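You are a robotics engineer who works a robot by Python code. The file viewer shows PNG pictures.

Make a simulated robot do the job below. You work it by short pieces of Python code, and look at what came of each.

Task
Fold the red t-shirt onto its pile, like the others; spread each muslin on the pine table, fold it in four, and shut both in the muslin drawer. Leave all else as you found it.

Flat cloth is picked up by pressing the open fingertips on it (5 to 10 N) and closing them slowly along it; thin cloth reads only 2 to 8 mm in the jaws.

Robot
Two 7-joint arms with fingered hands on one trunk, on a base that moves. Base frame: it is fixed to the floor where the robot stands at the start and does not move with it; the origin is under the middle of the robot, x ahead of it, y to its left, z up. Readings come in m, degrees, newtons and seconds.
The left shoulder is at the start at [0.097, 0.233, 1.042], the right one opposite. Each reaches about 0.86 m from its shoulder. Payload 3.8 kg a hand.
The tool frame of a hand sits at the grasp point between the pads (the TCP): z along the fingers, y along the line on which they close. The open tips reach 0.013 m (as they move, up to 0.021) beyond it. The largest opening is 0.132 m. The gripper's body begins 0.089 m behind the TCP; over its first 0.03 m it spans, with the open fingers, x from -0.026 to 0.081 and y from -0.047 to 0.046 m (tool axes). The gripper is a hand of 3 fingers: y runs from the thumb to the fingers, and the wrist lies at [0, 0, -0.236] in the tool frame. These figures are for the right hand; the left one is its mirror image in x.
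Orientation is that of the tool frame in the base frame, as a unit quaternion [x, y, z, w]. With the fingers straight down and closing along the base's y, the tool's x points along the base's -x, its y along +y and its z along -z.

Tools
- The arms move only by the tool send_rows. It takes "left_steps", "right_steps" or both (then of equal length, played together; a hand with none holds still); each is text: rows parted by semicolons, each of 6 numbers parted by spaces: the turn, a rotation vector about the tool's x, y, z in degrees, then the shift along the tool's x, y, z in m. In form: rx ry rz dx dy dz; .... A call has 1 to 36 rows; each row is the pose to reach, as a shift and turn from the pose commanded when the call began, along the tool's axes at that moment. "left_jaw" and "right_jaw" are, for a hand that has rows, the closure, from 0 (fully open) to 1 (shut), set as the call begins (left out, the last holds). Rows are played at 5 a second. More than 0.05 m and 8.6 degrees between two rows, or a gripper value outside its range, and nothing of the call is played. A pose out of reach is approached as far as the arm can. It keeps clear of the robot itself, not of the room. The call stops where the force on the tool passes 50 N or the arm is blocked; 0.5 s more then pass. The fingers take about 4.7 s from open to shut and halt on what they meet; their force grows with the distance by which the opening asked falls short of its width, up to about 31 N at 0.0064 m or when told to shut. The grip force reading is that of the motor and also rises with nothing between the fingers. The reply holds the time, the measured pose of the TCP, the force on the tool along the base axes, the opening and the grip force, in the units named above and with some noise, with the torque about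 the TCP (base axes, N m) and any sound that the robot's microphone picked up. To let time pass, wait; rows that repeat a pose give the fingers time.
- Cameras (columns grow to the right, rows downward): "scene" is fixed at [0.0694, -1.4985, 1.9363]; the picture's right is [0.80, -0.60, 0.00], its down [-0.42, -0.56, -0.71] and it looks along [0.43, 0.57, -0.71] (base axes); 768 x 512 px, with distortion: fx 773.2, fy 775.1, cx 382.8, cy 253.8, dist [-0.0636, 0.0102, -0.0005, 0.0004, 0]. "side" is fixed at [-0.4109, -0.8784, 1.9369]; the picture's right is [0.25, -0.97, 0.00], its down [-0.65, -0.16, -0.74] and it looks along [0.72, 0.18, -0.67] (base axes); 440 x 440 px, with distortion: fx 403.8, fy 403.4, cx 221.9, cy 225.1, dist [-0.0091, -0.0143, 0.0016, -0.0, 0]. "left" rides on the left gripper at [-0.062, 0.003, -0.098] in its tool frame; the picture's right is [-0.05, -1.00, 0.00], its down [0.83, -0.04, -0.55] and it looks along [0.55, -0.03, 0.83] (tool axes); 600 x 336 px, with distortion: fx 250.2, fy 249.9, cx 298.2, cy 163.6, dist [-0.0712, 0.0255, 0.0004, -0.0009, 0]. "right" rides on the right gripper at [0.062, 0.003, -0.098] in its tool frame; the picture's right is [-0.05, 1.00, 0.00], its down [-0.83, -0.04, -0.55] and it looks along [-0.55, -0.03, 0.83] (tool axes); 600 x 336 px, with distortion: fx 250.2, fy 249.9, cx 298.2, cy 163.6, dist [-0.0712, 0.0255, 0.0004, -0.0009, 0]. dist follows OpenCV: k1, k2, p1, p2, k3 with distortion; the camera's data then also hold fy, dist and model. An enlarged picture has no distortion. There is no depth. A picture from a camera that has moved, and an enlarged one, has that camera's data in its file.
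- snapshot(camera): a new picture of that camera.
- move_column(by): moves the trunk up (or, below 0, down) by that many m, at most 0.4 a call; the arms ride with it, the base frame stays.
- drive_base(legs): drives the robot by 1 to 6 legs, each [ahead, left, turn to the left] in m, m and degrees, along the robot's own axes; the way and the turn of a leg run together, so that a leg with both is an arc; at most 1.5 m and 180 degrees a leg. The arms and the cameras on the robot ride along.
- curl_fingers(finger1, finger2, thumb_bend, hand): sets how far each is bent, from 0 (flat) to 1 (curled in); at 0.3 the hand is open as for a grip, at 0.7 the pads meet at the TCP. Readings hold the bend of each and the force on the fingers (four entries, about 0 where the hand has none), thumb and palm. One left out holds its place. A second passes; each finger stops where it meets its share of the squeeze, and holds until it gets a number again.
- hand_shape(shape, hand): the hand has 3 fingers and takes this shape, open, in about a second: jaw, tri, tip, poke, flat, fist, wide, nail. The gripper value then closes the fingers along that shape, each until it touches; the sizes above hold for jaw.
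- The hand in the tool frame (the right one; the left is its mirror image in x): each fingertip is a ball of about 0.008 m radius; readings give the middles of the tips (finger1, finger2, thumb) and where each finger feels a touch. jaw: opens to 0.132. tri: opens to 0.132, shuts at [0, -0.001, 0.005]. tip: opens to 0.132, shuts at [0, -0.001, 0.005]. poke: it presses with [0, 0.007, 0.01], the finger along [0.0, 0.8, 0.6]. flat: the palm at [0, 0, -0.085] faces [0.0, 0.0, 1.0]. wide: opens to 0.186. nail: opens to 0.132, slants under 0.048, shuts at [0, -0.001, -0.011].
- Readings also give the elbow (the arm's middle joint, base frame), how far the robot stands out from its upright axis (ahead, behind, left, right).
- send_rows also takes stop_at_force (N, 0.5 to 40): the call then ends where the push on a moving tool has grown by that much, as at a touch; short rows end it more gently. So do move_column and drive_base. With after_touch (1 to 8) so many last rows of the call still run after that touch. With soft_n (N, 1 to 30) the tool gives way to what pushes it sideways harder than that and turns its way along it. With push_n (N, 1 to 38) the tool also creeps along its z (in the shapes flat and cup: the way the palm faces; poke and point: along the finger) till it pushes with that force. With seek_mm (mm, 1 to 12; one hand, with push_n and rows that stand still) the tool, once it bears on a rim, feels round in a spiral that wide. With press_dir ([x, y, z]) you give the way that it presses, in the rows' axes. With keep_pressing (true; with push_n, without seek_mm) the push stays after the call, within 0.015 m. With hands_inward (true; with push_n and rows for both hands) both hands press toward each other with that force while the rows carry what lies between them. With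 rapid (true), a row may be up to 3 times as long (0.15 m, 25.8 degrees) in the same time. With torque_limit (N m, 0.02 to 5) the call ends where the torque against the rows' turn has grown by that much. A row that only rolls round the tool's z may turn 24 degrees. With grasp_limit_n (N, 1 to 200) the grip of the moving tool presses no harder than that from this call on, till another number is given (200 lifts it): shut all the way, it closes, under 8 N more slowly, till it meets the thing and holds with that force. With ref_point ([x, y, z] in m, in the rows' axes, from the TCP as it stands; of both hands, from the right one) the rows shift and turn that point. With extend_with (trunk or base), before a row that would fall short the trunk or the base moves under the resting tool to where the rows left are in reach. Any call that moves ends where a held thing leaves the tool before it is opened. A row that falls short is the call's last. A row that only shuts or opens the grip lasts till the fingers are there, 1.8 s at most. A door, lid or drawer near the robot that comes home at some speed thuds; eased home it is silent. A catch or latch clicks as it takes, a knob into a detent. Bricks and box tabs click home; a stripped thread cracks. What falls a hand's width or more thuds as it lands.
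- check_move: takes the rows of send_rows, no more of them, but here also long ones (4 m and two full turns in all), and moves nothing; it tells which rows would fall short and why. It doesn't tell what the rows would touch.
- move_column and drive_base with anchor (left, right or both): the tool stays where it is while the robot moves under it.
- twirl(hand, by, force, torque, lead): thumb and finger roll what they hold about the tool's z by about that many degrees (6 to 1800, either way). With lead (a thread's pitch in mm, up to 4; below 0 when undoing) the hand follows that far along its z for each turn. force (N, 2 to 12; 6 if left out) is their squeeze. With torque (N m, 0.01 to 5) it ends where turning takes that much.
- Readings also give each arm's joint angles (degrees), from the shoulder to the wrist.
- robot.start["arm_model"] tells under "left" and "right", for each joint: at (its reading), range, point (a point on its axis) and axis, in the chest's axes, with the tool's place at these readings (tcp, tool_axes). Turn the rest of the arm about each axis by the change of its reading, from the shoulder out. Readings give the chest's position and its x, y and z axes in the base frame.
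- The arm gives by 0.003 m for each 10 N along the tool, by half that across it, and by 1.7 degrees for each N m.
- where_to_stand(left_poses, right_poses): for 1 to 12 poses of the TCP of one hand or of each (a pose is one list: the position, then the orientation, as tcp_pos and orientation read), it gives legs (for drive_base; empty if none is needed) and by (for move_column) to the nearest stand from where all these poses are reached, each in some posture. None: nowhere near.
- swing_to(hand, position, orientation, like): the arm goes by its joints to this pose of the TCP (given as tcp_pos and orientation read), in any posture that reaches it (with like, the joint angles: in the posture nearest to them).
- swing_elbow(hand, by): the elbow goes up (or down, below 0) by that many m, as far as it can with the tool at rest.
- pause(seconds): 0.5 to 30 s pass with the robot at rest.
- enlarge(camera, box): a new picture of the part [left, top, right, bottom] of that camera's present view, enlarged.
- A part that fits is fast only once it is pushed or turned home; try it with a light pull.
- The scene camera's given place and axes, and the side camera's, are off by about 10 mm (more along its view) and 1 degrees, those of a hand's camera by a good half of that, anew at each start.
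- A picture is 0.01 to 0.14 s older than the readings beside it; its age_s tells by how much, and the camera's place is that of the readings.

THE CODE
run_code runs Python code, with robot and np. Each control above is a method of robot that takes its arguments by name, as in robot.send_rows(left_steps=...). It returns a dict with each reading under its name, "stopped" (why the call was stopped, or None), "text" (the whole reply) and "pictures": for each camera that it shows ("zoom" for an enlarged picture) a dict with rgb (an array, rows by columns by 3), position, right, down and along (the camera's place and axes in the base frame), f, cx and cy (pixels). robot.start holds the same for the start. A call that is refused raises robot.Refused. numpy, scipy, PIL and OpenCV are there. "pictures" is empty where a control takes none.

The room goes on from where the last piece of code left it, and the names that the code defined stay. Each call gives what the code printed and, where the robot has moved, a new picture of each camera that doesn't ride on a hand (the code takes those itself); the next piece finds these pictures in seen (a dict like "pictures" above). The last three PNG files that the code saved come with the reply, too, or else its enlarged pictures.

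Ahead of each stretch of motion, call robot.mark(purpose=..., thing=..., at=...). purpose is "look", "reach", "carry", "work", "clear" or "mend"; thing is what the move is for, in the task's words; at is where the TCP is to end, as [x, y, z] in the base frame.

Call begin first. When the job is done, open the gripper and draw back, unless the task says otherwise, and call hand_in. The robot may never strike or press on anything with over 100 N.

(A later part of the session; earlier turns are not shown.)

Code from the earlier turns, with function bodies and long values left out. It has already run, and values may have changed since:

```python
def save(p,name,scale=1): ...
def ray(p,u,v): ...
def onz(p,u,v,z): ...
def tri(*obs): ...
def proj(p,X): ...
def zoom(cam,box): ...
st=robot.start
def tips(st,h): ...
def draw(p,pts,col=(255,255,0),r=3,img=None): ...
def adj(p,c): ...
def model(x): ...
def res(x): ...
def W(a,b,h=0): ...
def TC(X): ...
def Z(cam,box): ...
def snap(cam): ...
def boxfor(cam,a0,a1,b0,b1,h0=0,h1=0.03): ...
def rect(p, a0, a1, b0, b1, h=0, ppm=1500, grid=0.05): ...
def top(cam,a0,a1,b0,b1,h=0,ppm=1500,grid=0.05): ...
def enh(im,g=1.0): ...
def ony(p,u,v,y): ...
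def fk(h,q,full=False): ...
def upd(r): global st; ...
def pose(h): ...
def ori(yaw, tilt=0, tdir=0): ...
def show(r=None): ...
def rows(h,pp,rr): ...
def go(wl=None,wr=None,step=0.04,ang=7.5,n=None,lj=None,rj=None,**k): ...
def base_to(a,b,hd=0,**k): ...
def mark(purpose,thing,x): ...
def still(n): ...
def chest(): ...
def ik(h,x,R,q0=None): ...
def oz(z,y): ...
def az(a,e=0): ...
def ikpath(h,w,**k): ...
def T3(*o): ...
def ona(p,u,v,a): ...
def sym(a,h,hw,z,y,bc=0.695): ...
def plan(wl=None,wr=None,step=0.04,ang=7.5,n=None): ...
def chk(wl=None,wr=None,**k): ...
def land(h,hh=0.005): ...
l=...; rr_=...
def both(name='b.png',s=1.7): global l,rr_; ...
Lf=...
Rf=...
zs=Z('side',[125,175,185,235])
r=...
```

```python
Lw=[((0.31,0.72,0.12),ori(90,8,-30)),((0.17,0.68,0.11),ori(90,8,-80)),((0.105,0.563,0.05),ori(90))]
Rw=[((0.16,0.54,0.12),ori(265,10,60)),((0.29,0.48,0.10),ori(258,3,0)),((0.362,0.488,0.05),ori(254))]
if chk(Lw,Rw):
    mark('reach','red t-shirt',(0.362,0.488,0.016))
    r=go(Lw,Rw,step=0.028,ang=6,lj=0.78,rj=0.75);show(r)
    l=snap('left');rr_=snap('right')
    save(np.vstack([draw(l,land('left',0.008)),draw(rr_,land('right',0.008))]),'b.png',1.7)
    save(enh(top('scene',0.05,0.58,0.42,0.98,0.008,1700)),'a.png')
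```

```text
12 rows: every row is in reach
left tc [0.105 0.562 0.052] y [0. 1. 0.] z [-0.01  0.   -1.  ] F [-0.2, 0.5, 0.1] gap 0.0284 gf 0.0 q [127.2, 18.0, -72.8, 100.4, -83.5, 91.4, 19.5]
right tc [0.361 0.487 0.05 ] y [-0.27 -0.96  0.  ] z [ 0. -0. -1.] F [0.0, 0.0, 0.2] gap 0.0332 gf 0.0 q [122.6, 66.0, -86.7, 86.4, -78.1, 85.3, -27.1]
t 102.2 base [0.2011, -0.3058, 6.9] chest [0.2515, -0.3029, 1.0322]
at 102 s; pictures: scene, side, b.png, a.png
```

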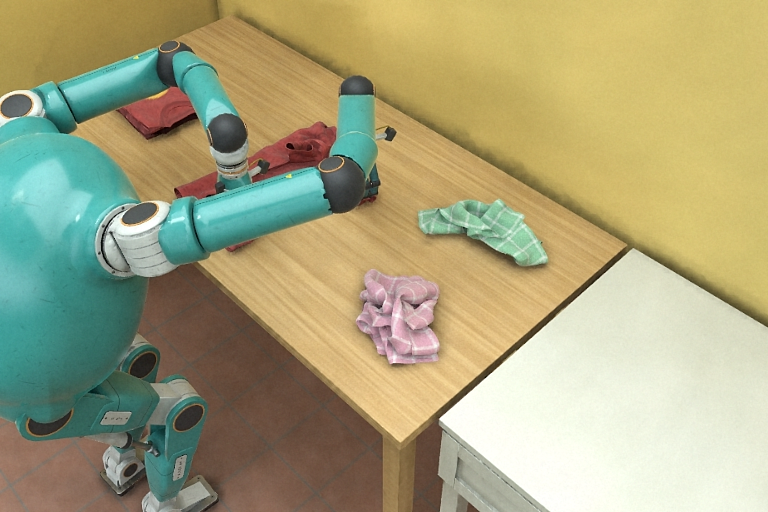

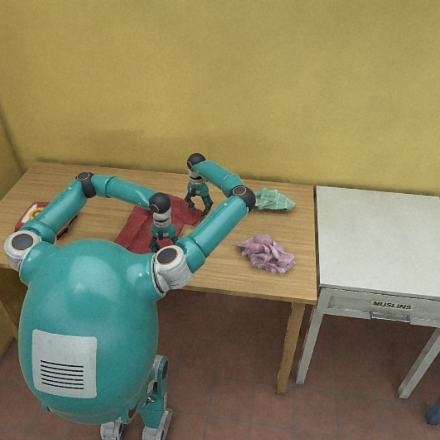

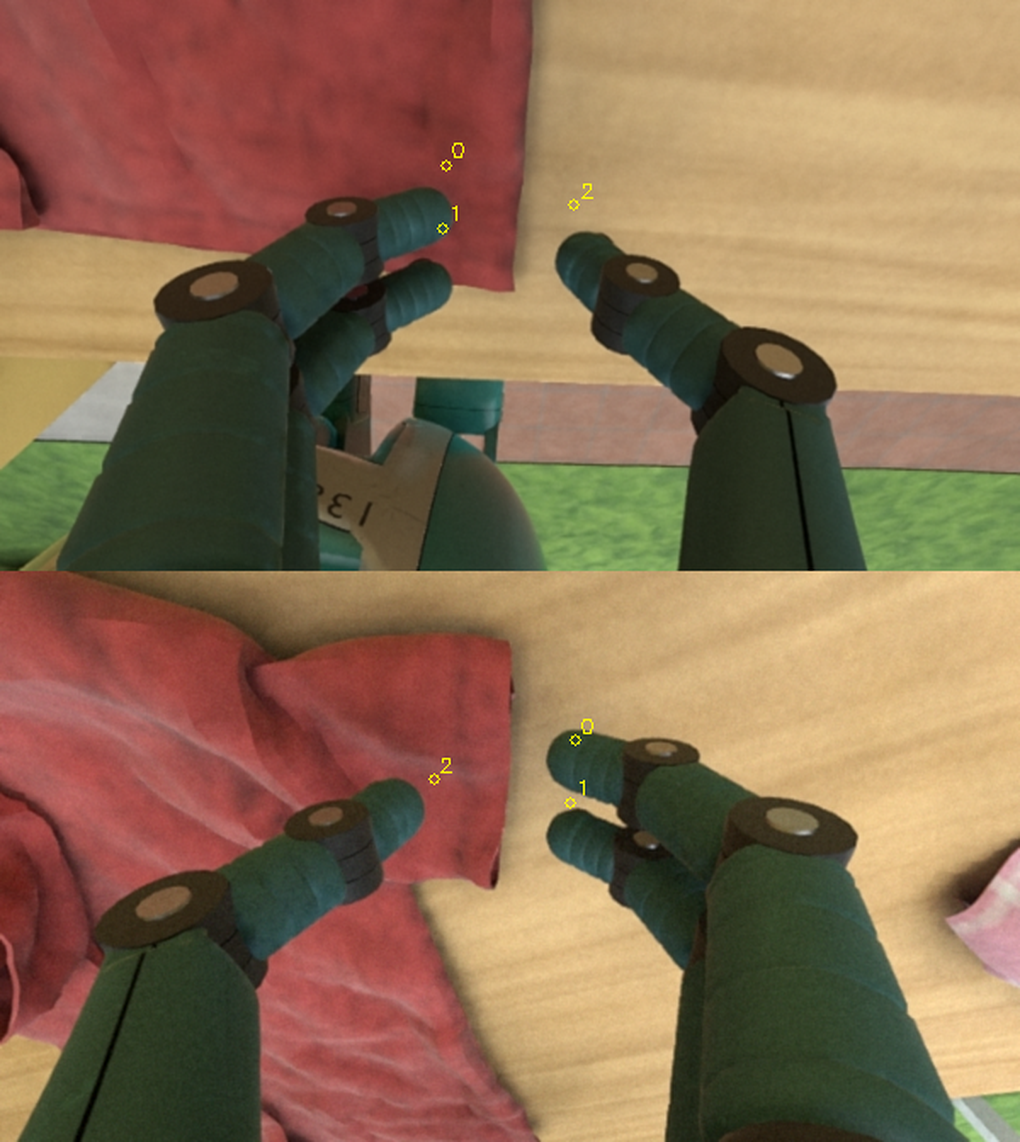

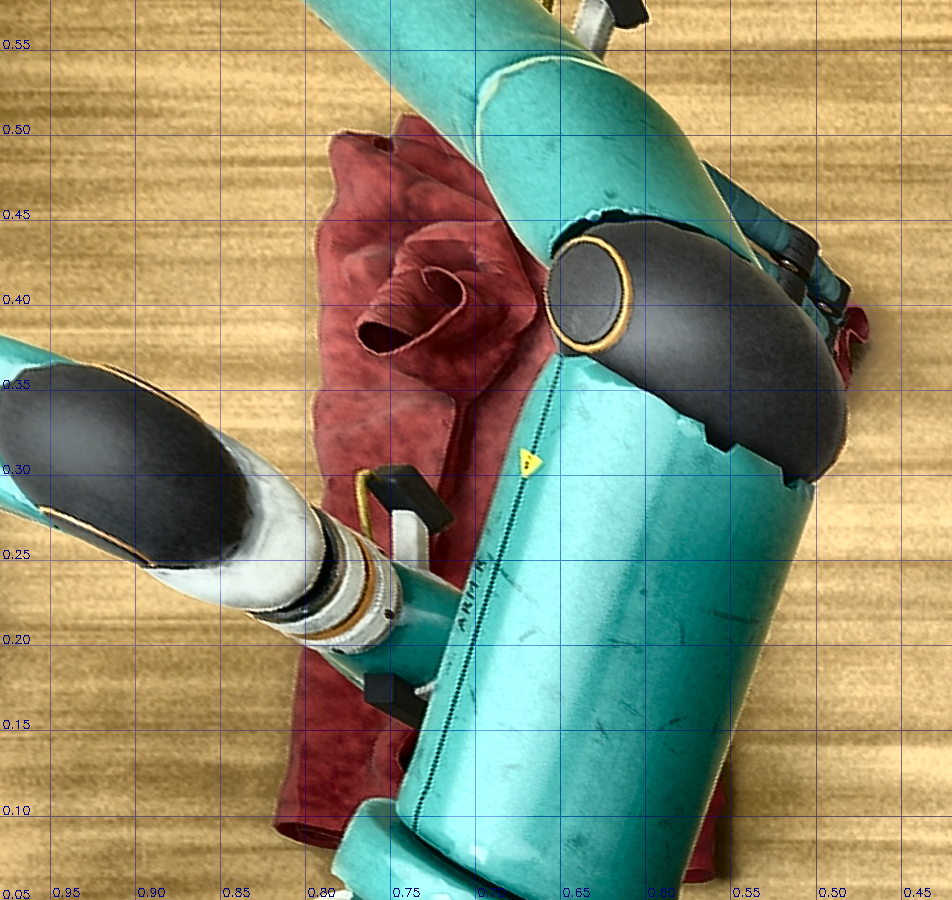

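```python
zc=Z('scene',[268,115,343,165]);save(enh(zc['rgb']),'a.png',1.6)
zs=Z('side',[120,180,170,230]);save(enh(zs['rgb']),'b.png',2)
```

```text
at 102 s; pictures: a.png, b.png
```

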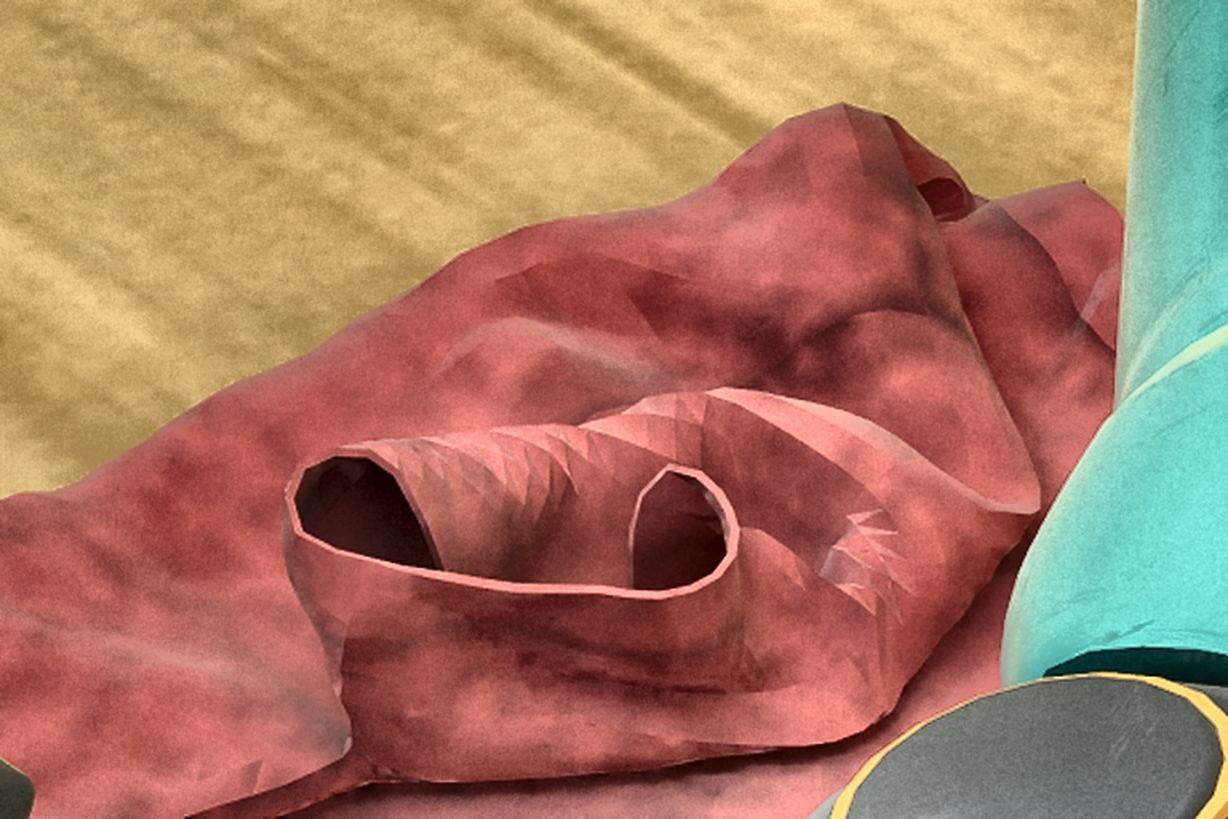

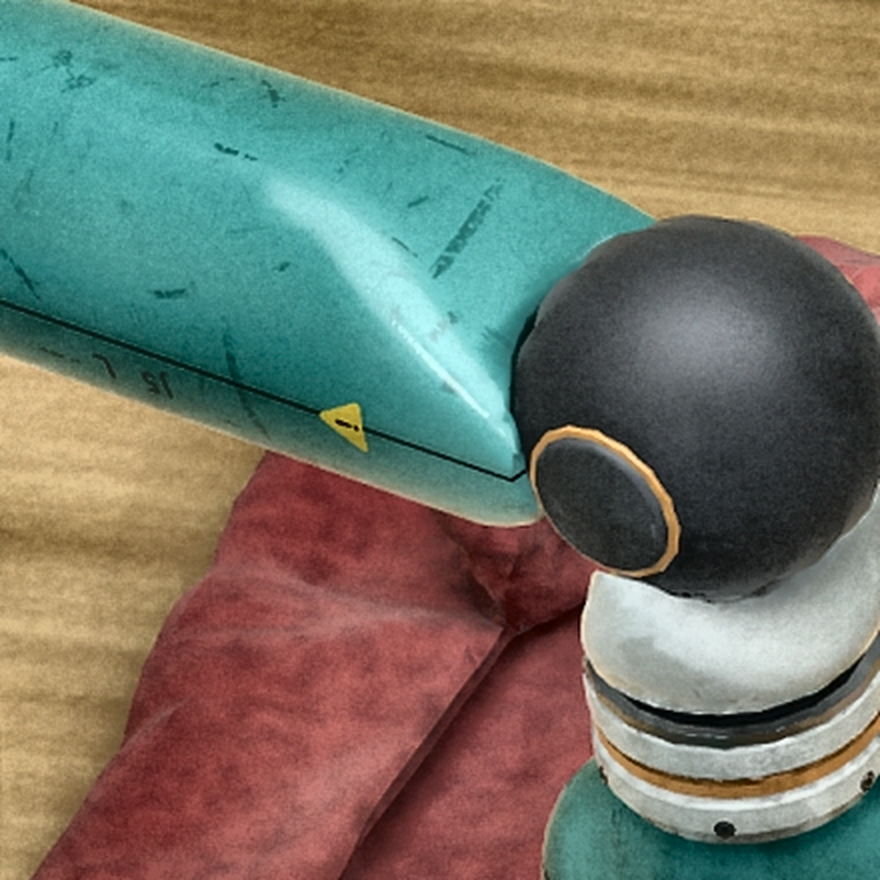

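```python
def pinch(L=None,R=None,f=6,n1=5,n2=7):
    r=go([L] if L else None,[R] if R else None,step=0.01)
    a={}
    if L:a['left_steps']=still(n1)
    if R:a['right_steps']=still(n1)
    r=upd(robot.send_rows(**a,push_n=f))
    print('pressed',[(TC(pose(h)[0]).round(3),st[h+'_wrist_force']) for h in('left','right') if h+'_steps' in a])
    for h in('left','right'):
        if h+'_steps' in a:a[h+'_steps']=still(n2);a[h+'_jaw']=1
    r=upd(robot.send_rows(**a,push_n=f));show(r);print(st['left_fingertips'],st['right_fingertips'])
pinch(((0.097,0.560,0.023),ori(90)),((0.366,0.488,0.023),ori(254)))
both()
save(enh(top('scene',0.05,0.58,0.42,0.98,0.008,1700)),'a.png')
```

```text
pressed [(array([0.097, 0.561, 0.017]), [-1.1, 1.5, 7.5]), (array([0.367, 0.489, 0.015]), [0.0, -0.3, 5.8])]
left tc [0.097 0.561 0.017] y [-0.  1. -0.] z [ 0.01 -0.   -1.  ] F [0.6, 1.7, 6.1] gap 0.0 gf 30.8 q [124.5, 16.8, -75.9, 102.3, -87.8, 88.6, 21.8]
right tc [0.367 0.489 0.016] y [-0.27 -0.96 -0.  ] z [ 0.01  0.   -1.  ] F [0.9, 0.0, 6.8] gap 0.0 gf 31.3 q [119.1, 64.6, -87.1, 85.6, -80.4, 81.6, -27.1]
t 108.0 base [0.2011, -0.3058, 6.9] chest [0.251, -0.3028, 1.0322]
[[-0.0123, 0.0075, 0.0048], [0.012, 0.0065, 0.0043], [0.0006, -0.0041, 0.0041]] [[0.0121, 0.0032, 0.0063], [-0.0116, 0.0037, 0.0053], [0.0005, -0.0069, 0.0037]]
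at 109 s; pictures: scene, side, b.png, a.png
```

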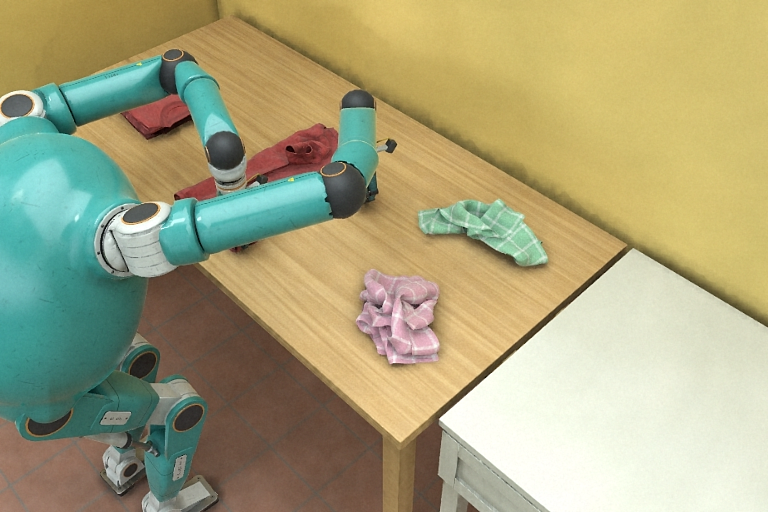

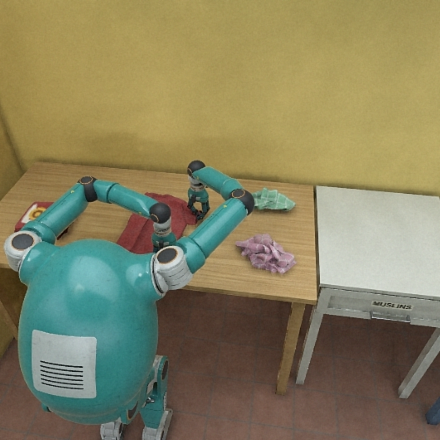

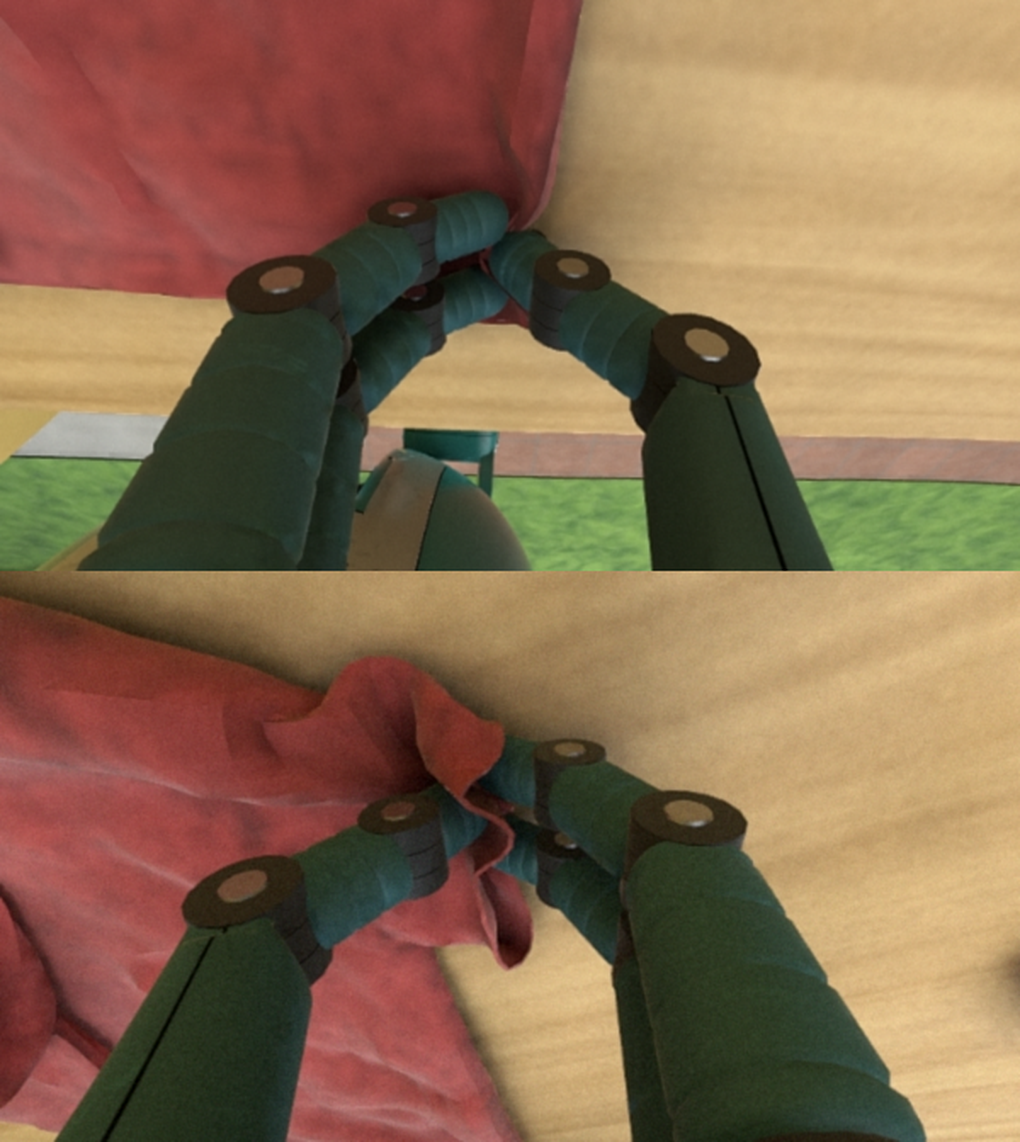

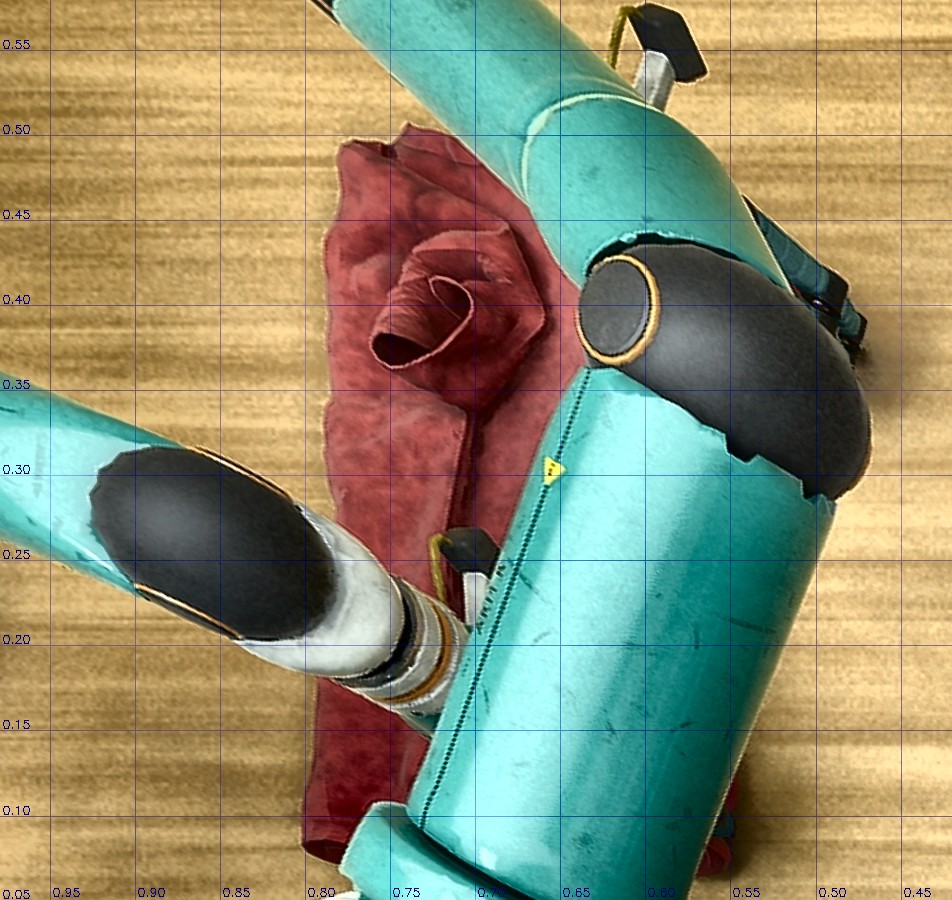

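```python
Lf=[((0.097,0.563,0.038),None),((0.097,0.583,0.058),ori(90,4,-90)),((0.097,0.617,0.066),ori(90,13,-90)),((0.097,0.652,0.052),ori(90,22,-90)),((0.097,0.676,0.032),ori(90,28,-90))]
Rf=[((0.367,0.492,0.055),None),((0.369,0.527,0.10),ori(258)),((0.371,0.60,0.125),ori(266,8,-85)),((0.372,0.665,0.085),ori(274,15,-85)),((0.372,0.705,0.048),ori(280,20,-85))]
if chk(Lf,Rf):
    mark('work','red t-shirt',Rf[-1][0])
    r=go(Lf,Rf,step=0.018,ang=4);show(r)
    both()
    save(enh(top('scene',0.05,0.58,0.42,0.98,0.012,1700)),'a.png')
    save(enh(top('side',0.05,0.58,0.42,0.98,0.012,1700)),'c.png')
```

```text
8 rows: every row is in reach
left tc [0.097 0.676 0.03 ] y [-0.    0.89 -0.46] z [-0.   -0.46 -0.89] F [0.0, 0.0, 0.0] gap 0.0 gf 30.5 q [102.4, 53.9, -63.3, 138.7, -99.1, 70.0, 17.3]
right tc [0.372 0.704 0.044] y [ 0.17 -0.93  0.34] z [ 0.02 -0.34 -0.94] F [0.2, -0.1, 0.0] gap 0.0 gf 31.0 q [130.5, 18.1, -91.7, 47.7, -84.4, 100.0, -44.1]
t 113.8 base [0.2011, -0.3058, 6.9] chest [0.2514, -0.3032, 1.0327]
at 114 s; pictures: scene, side, b.png, a.png, c.png
```

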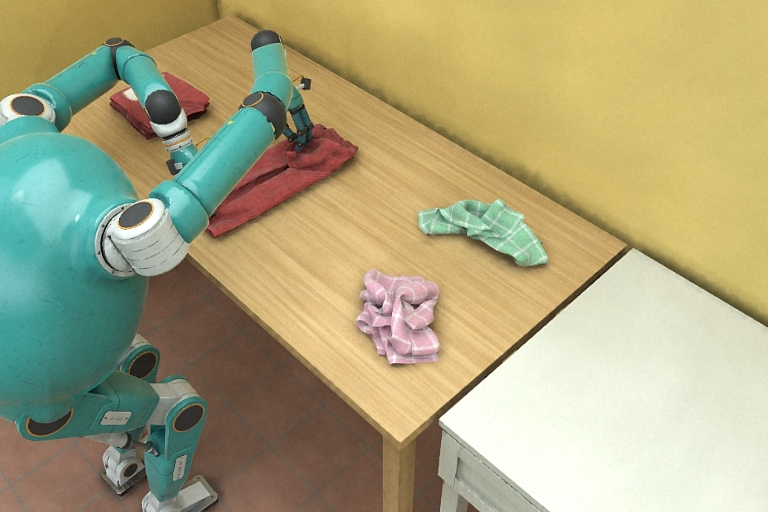

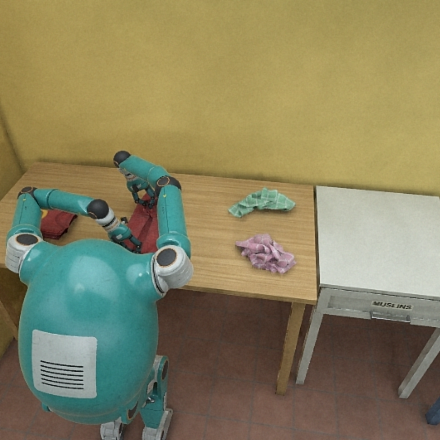

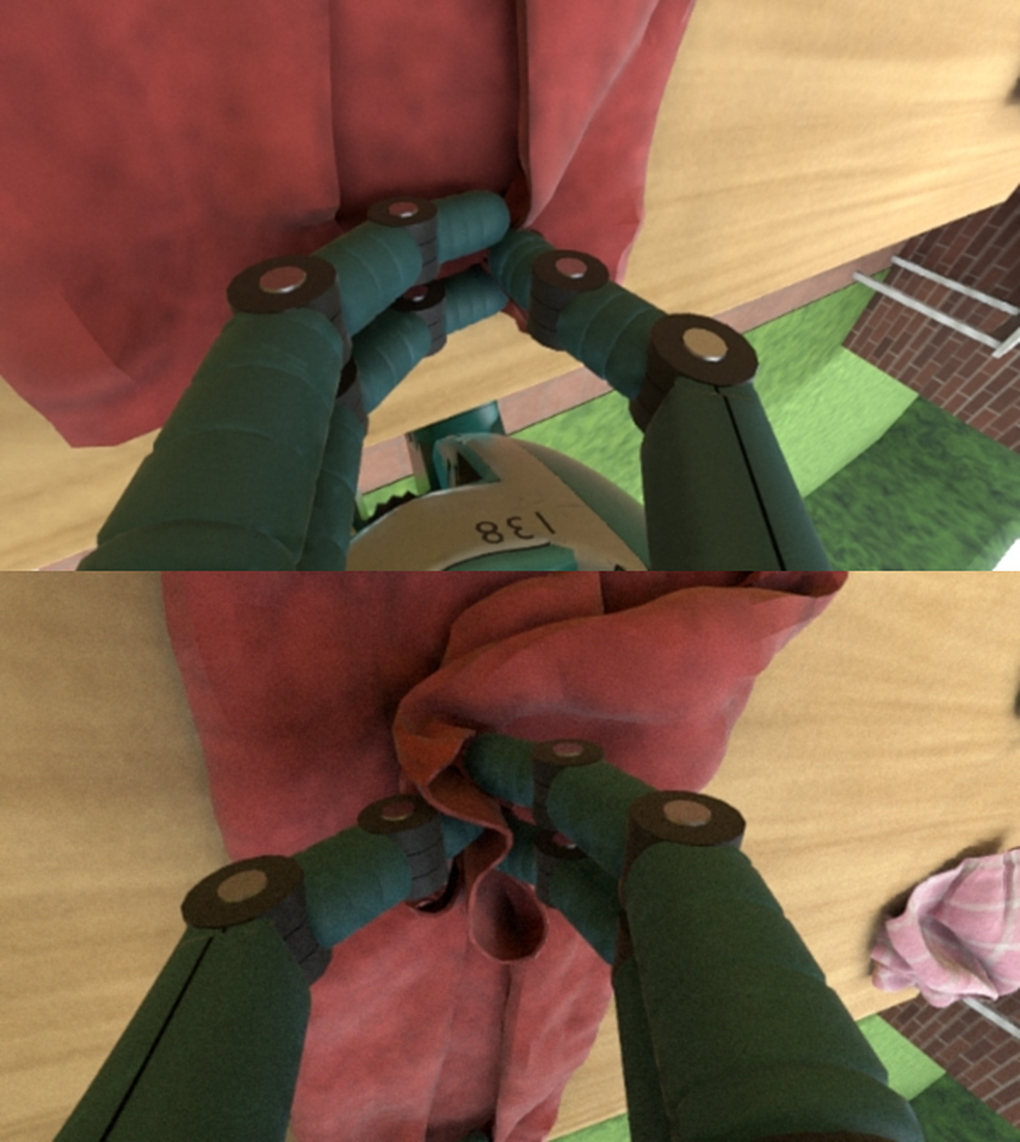

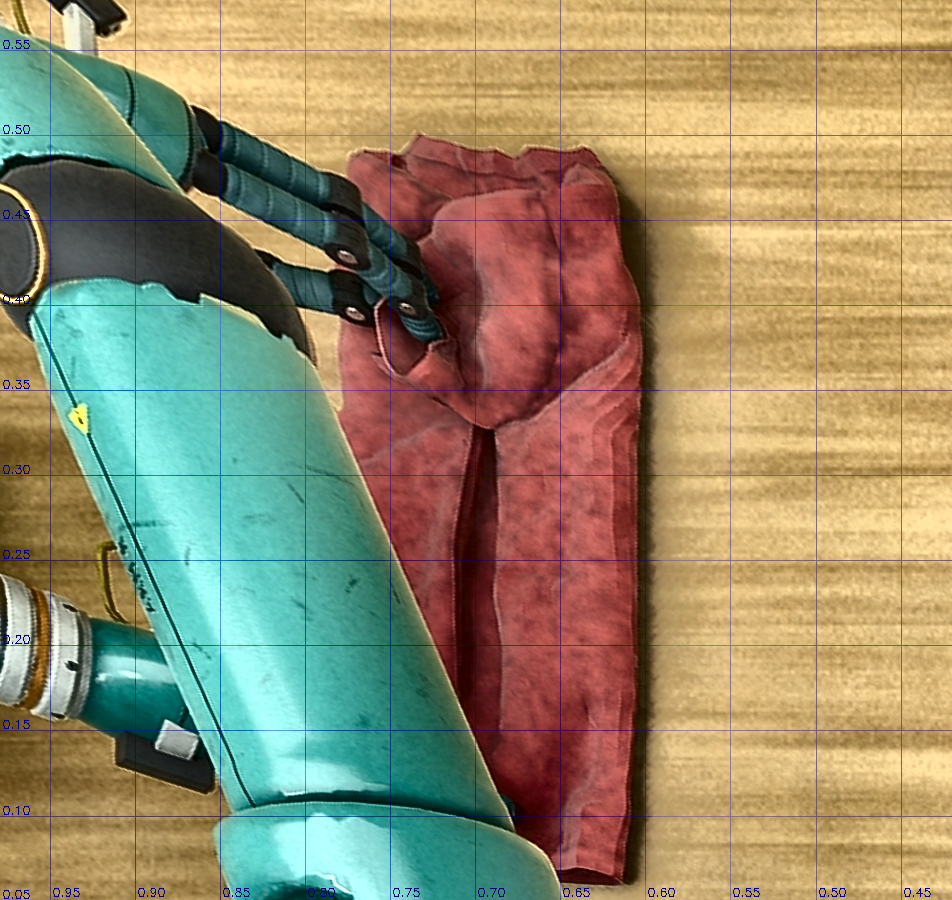

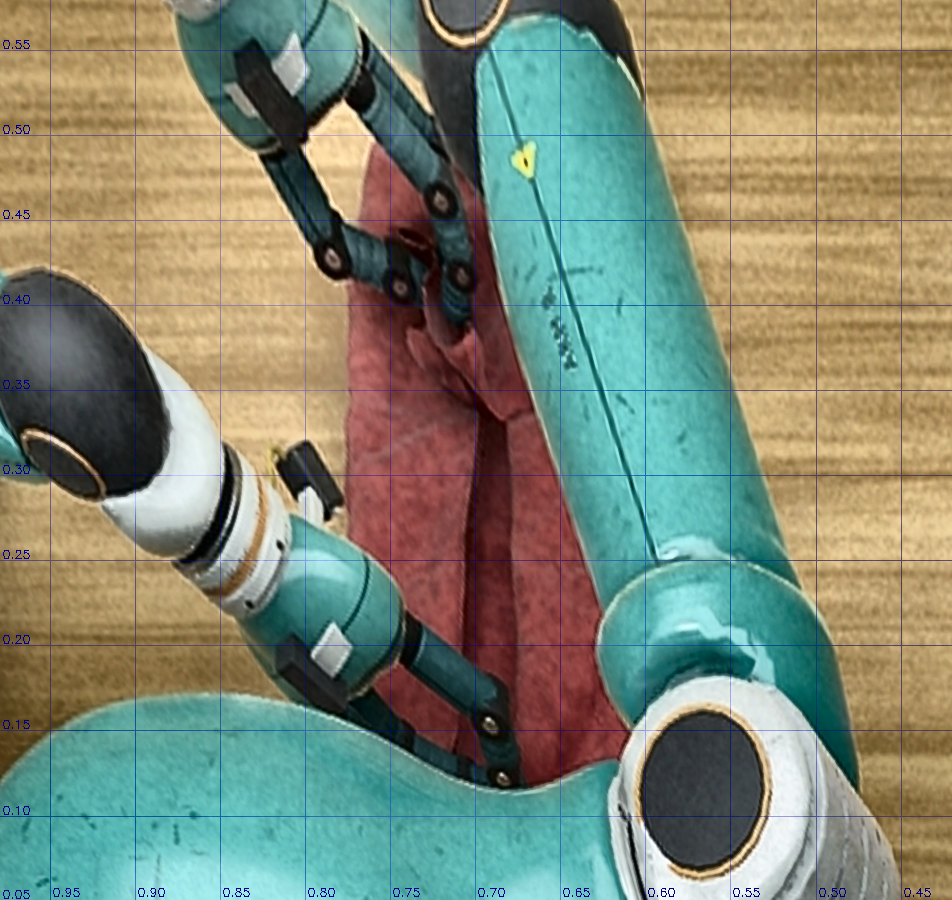

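```python
mark('work','red t-shirt',(0.372,0.735,0.03))
r=upd(robot.send_rows(left_steps=still(4),right_steps=still(4),left_jaw=0.8,right_jaw=0.85))
r=go([((0.097,0.70,0.056),None),((0.12,0.76,0.10),ori(100,20,-90))],[((0.372,0.722,0.052),ori(275,12,-85)),((0.37,0.748,0.05),ori(270,0,-85))],step=0.014)
r=go(wr=[((0.37,0.752,0.02),None)],step=0.008,stop_at_force=4);show(r)
both()
zc=Z('scene',[255,105,375,185]);save(enh(zc['rgb']),'a.png',1.6)
```

```text
left tc [0.12 0.76 0.1 ] y [-0.17  0.92 -0.34] z [ 0.   -0.34 -0.94] F [-0.3, 0.1, 0.0] gap 0.0266 gf 0.1 q [109.4, 68.9, -54.3, 137.3, -76.3, 78.3, 14.7]
right tc [0.37  0.752 0.02 ] y [-0.01 -1.    0.01] z [-0.   -0.01 -1.  ] F [-0.2, -0.4, 1.0] gap 0.0191 gf 0.0 q [125.6, 23.9, -84.1, 55.2, -80.8, 86.5, -31.3]
t 119.2 base [0.2011, -0.3058, 6.9] chest [0.2514, -0.3031, 1.0319]
at 119 s; pictures: scene, side, b.png, a.png
```

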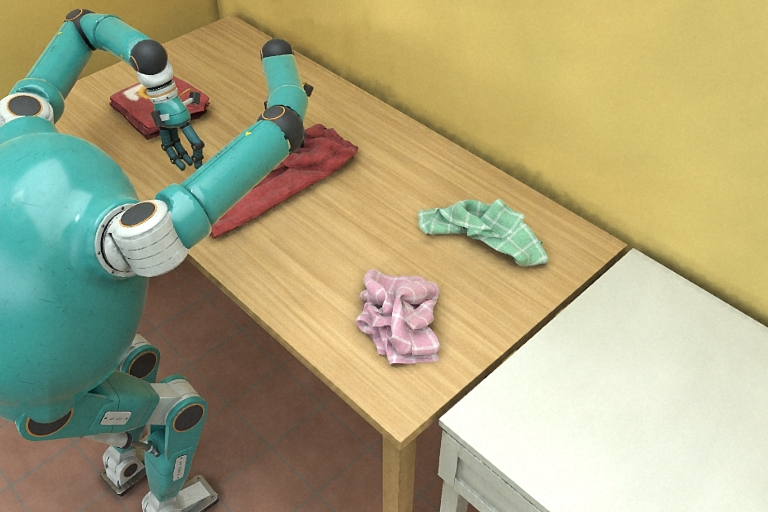

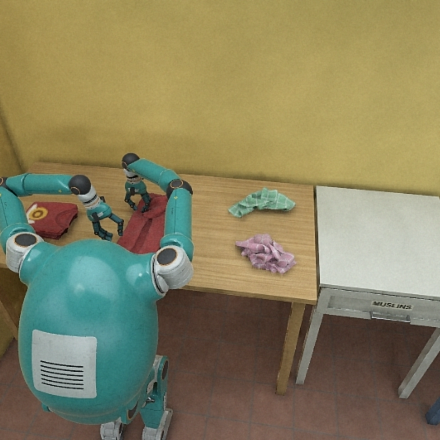

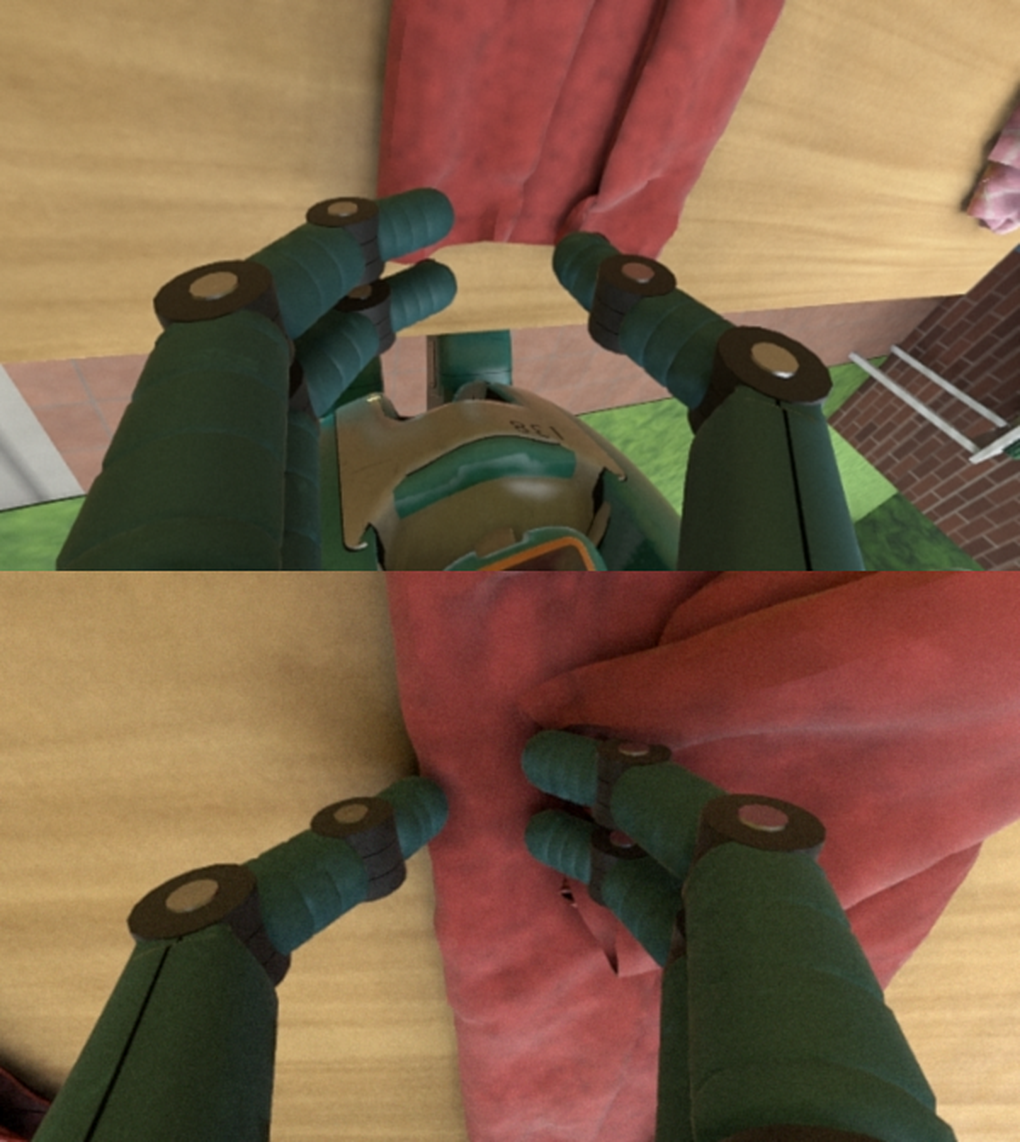

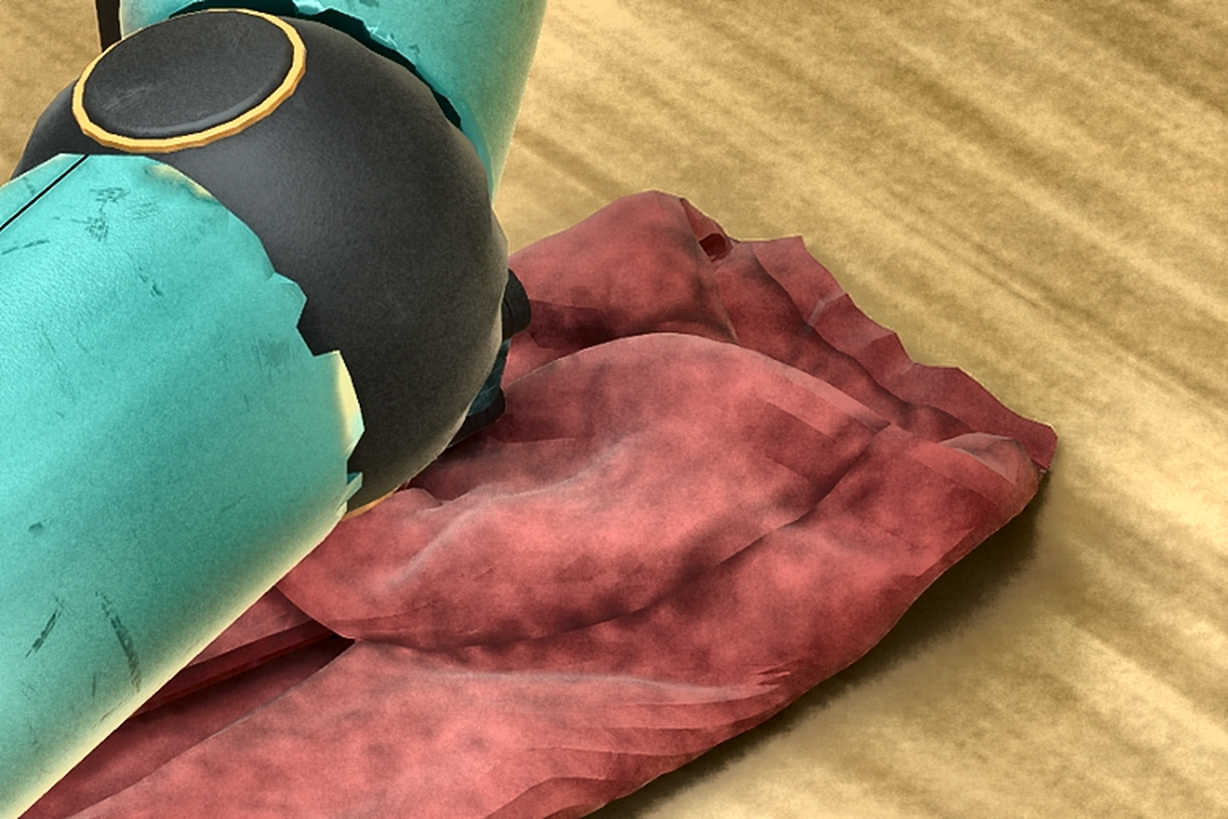

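```python
for t,a in((15,0.482),(20,0.482),(20,0.47)):
    print(ik('left',(a,0.752,0.018),ori(180,t,-90)),ik('right',(a,0.635,0.018),ori(180,t,90)))
Lw=[((0.3,0.80,0.10),ori(140,18,-90)),((0.482,0.752,0.05),ori(180,18,-90)),((0.482,0.752,0.018),None)]
Rw=[((0.38,0.71,0.08),ori(240,5,90)),((0.482,0.635,0.05),ori(180,18,90)),((0.482,0.635,0.018),None)]
chk(Lw,Rw)
print(robot.where_to_stand(left_poses=[[*W(0.482,0.752,0.018),*ori(180,15,-90).as_quat()],[*W(0.085,0.752,0.03),*ori(180,15,-90).as_quat()]],right_poses=[[*W(0.482,0.635,0.018),*ori(180,15,90).as_quat()],[*W(0.085,0.635,0.03),*ori(180,15,90).as_quat()]])['text'])
```

```text
(array([120.,  20., -67.,  12., -83.,  86.,  17.]), 2.4) (array([120.,  26., -79.,  20., -72.,  85.,  20.]), 0.0)
(array([119.,  23., -64.,  14., -82.,  86.,  16.]), 0.6) (array([119.,  30., -77.,  25., -69.,  82.,  20.]), 0.0)
(array([115.,  30., -65.,  33., -81.,  84.,  25.]), 0.1) (array([118.,  36., -79.,  38., -68.,  79.,  26.]), 0.0)
15 rows: left hand would fall short: row 14 (row 14: the arm is stretched; short by 0.005 m and 1.0 degrees; the last pose is in reach with the trunk moved by -0.05 m; with extend_with the robot looks for a place from which the rows are in reach)
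legs: None
by: None
at 119 s; pictures: scene, side
```

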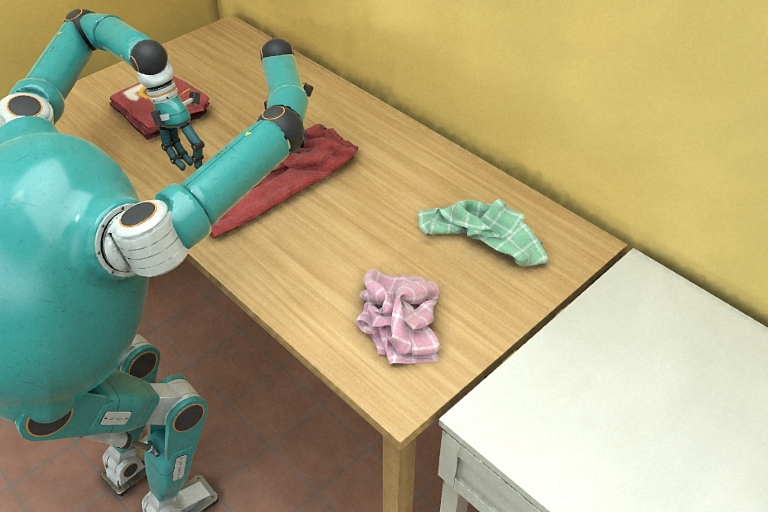

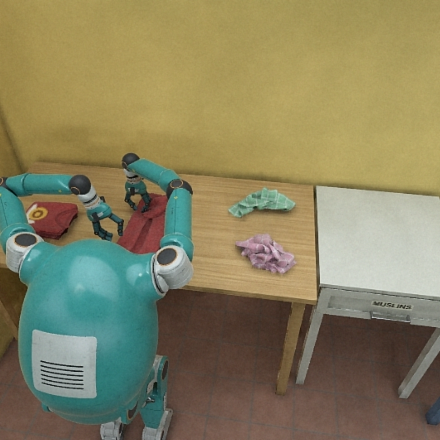

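```python
mark('reach','red t-shirt',(0.468,0.635,0.018))
r=go([((0.2,0.79,0.11),ori(110,16,-90)),((0.33,0.80,0.10),ori(140,12,-90))],[((0.372,0.748,0.07),ori(265)),((0.41,0.64,0.09),ori(215,8,90))],step=0.03,lj=0.72,rj=0.72)
r=upd(robot.drive_base(legs=[[0.03,0,0]]));print(TC([*st['robot x, y, heading'][:2],0]))
Lw=[((0.474,0.755,0.06),ori(180,10,-90))];Rw=[((0.466,0.633,0.06),ori(180,10,90))]
if chk(Lw,Rw):
    r=go(Lw,Rw,step=0.02);show(r)
    l=snap('left');rr_=snap('right')
    save(np.vstack([draw(l,land('left',0.01)),draw(rr_,land('right',0.01))]),'b.png',1.7)
    save(enh(top('scene',0.03,0.58,0.5,0.9,0.012,1700)),'a.png')
    save(enh(top('side',0.03,0.58,0.5,0.9,0.012,1700)),'c.png')
```

```text
[-0.1971  0.6944 -0.796 ]
6 rows: every row is in reach
left tc [0.474 0.755 0.06 ] y [-1.   -0.01  0.  ] z [-0.   -0.18 -0.98] F [-0.1, 0.3, 0.4] gap 0.0363 gf 0.0 q [120.5, 34.3, -70.2, 45.4, -83.4, 90.1, 37.7]
right tc [0.466 0.634 0.06 ] y [-1. -0. -0.] z [ 0.    0.17 -0.99] F [-0.1, 0.4, 0.3] gap 0.0361 gf 0.0 q [124.8, 40.8, -84.2, 53.7, -71.6, 83.3, 39.9]
t 124.7 base [0.2334, -0.3074, 7.0] chest [0.2822, -0.2992, 1.031]
at 125 s; pictures: scene, side, b.png, a.png, c.png
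```

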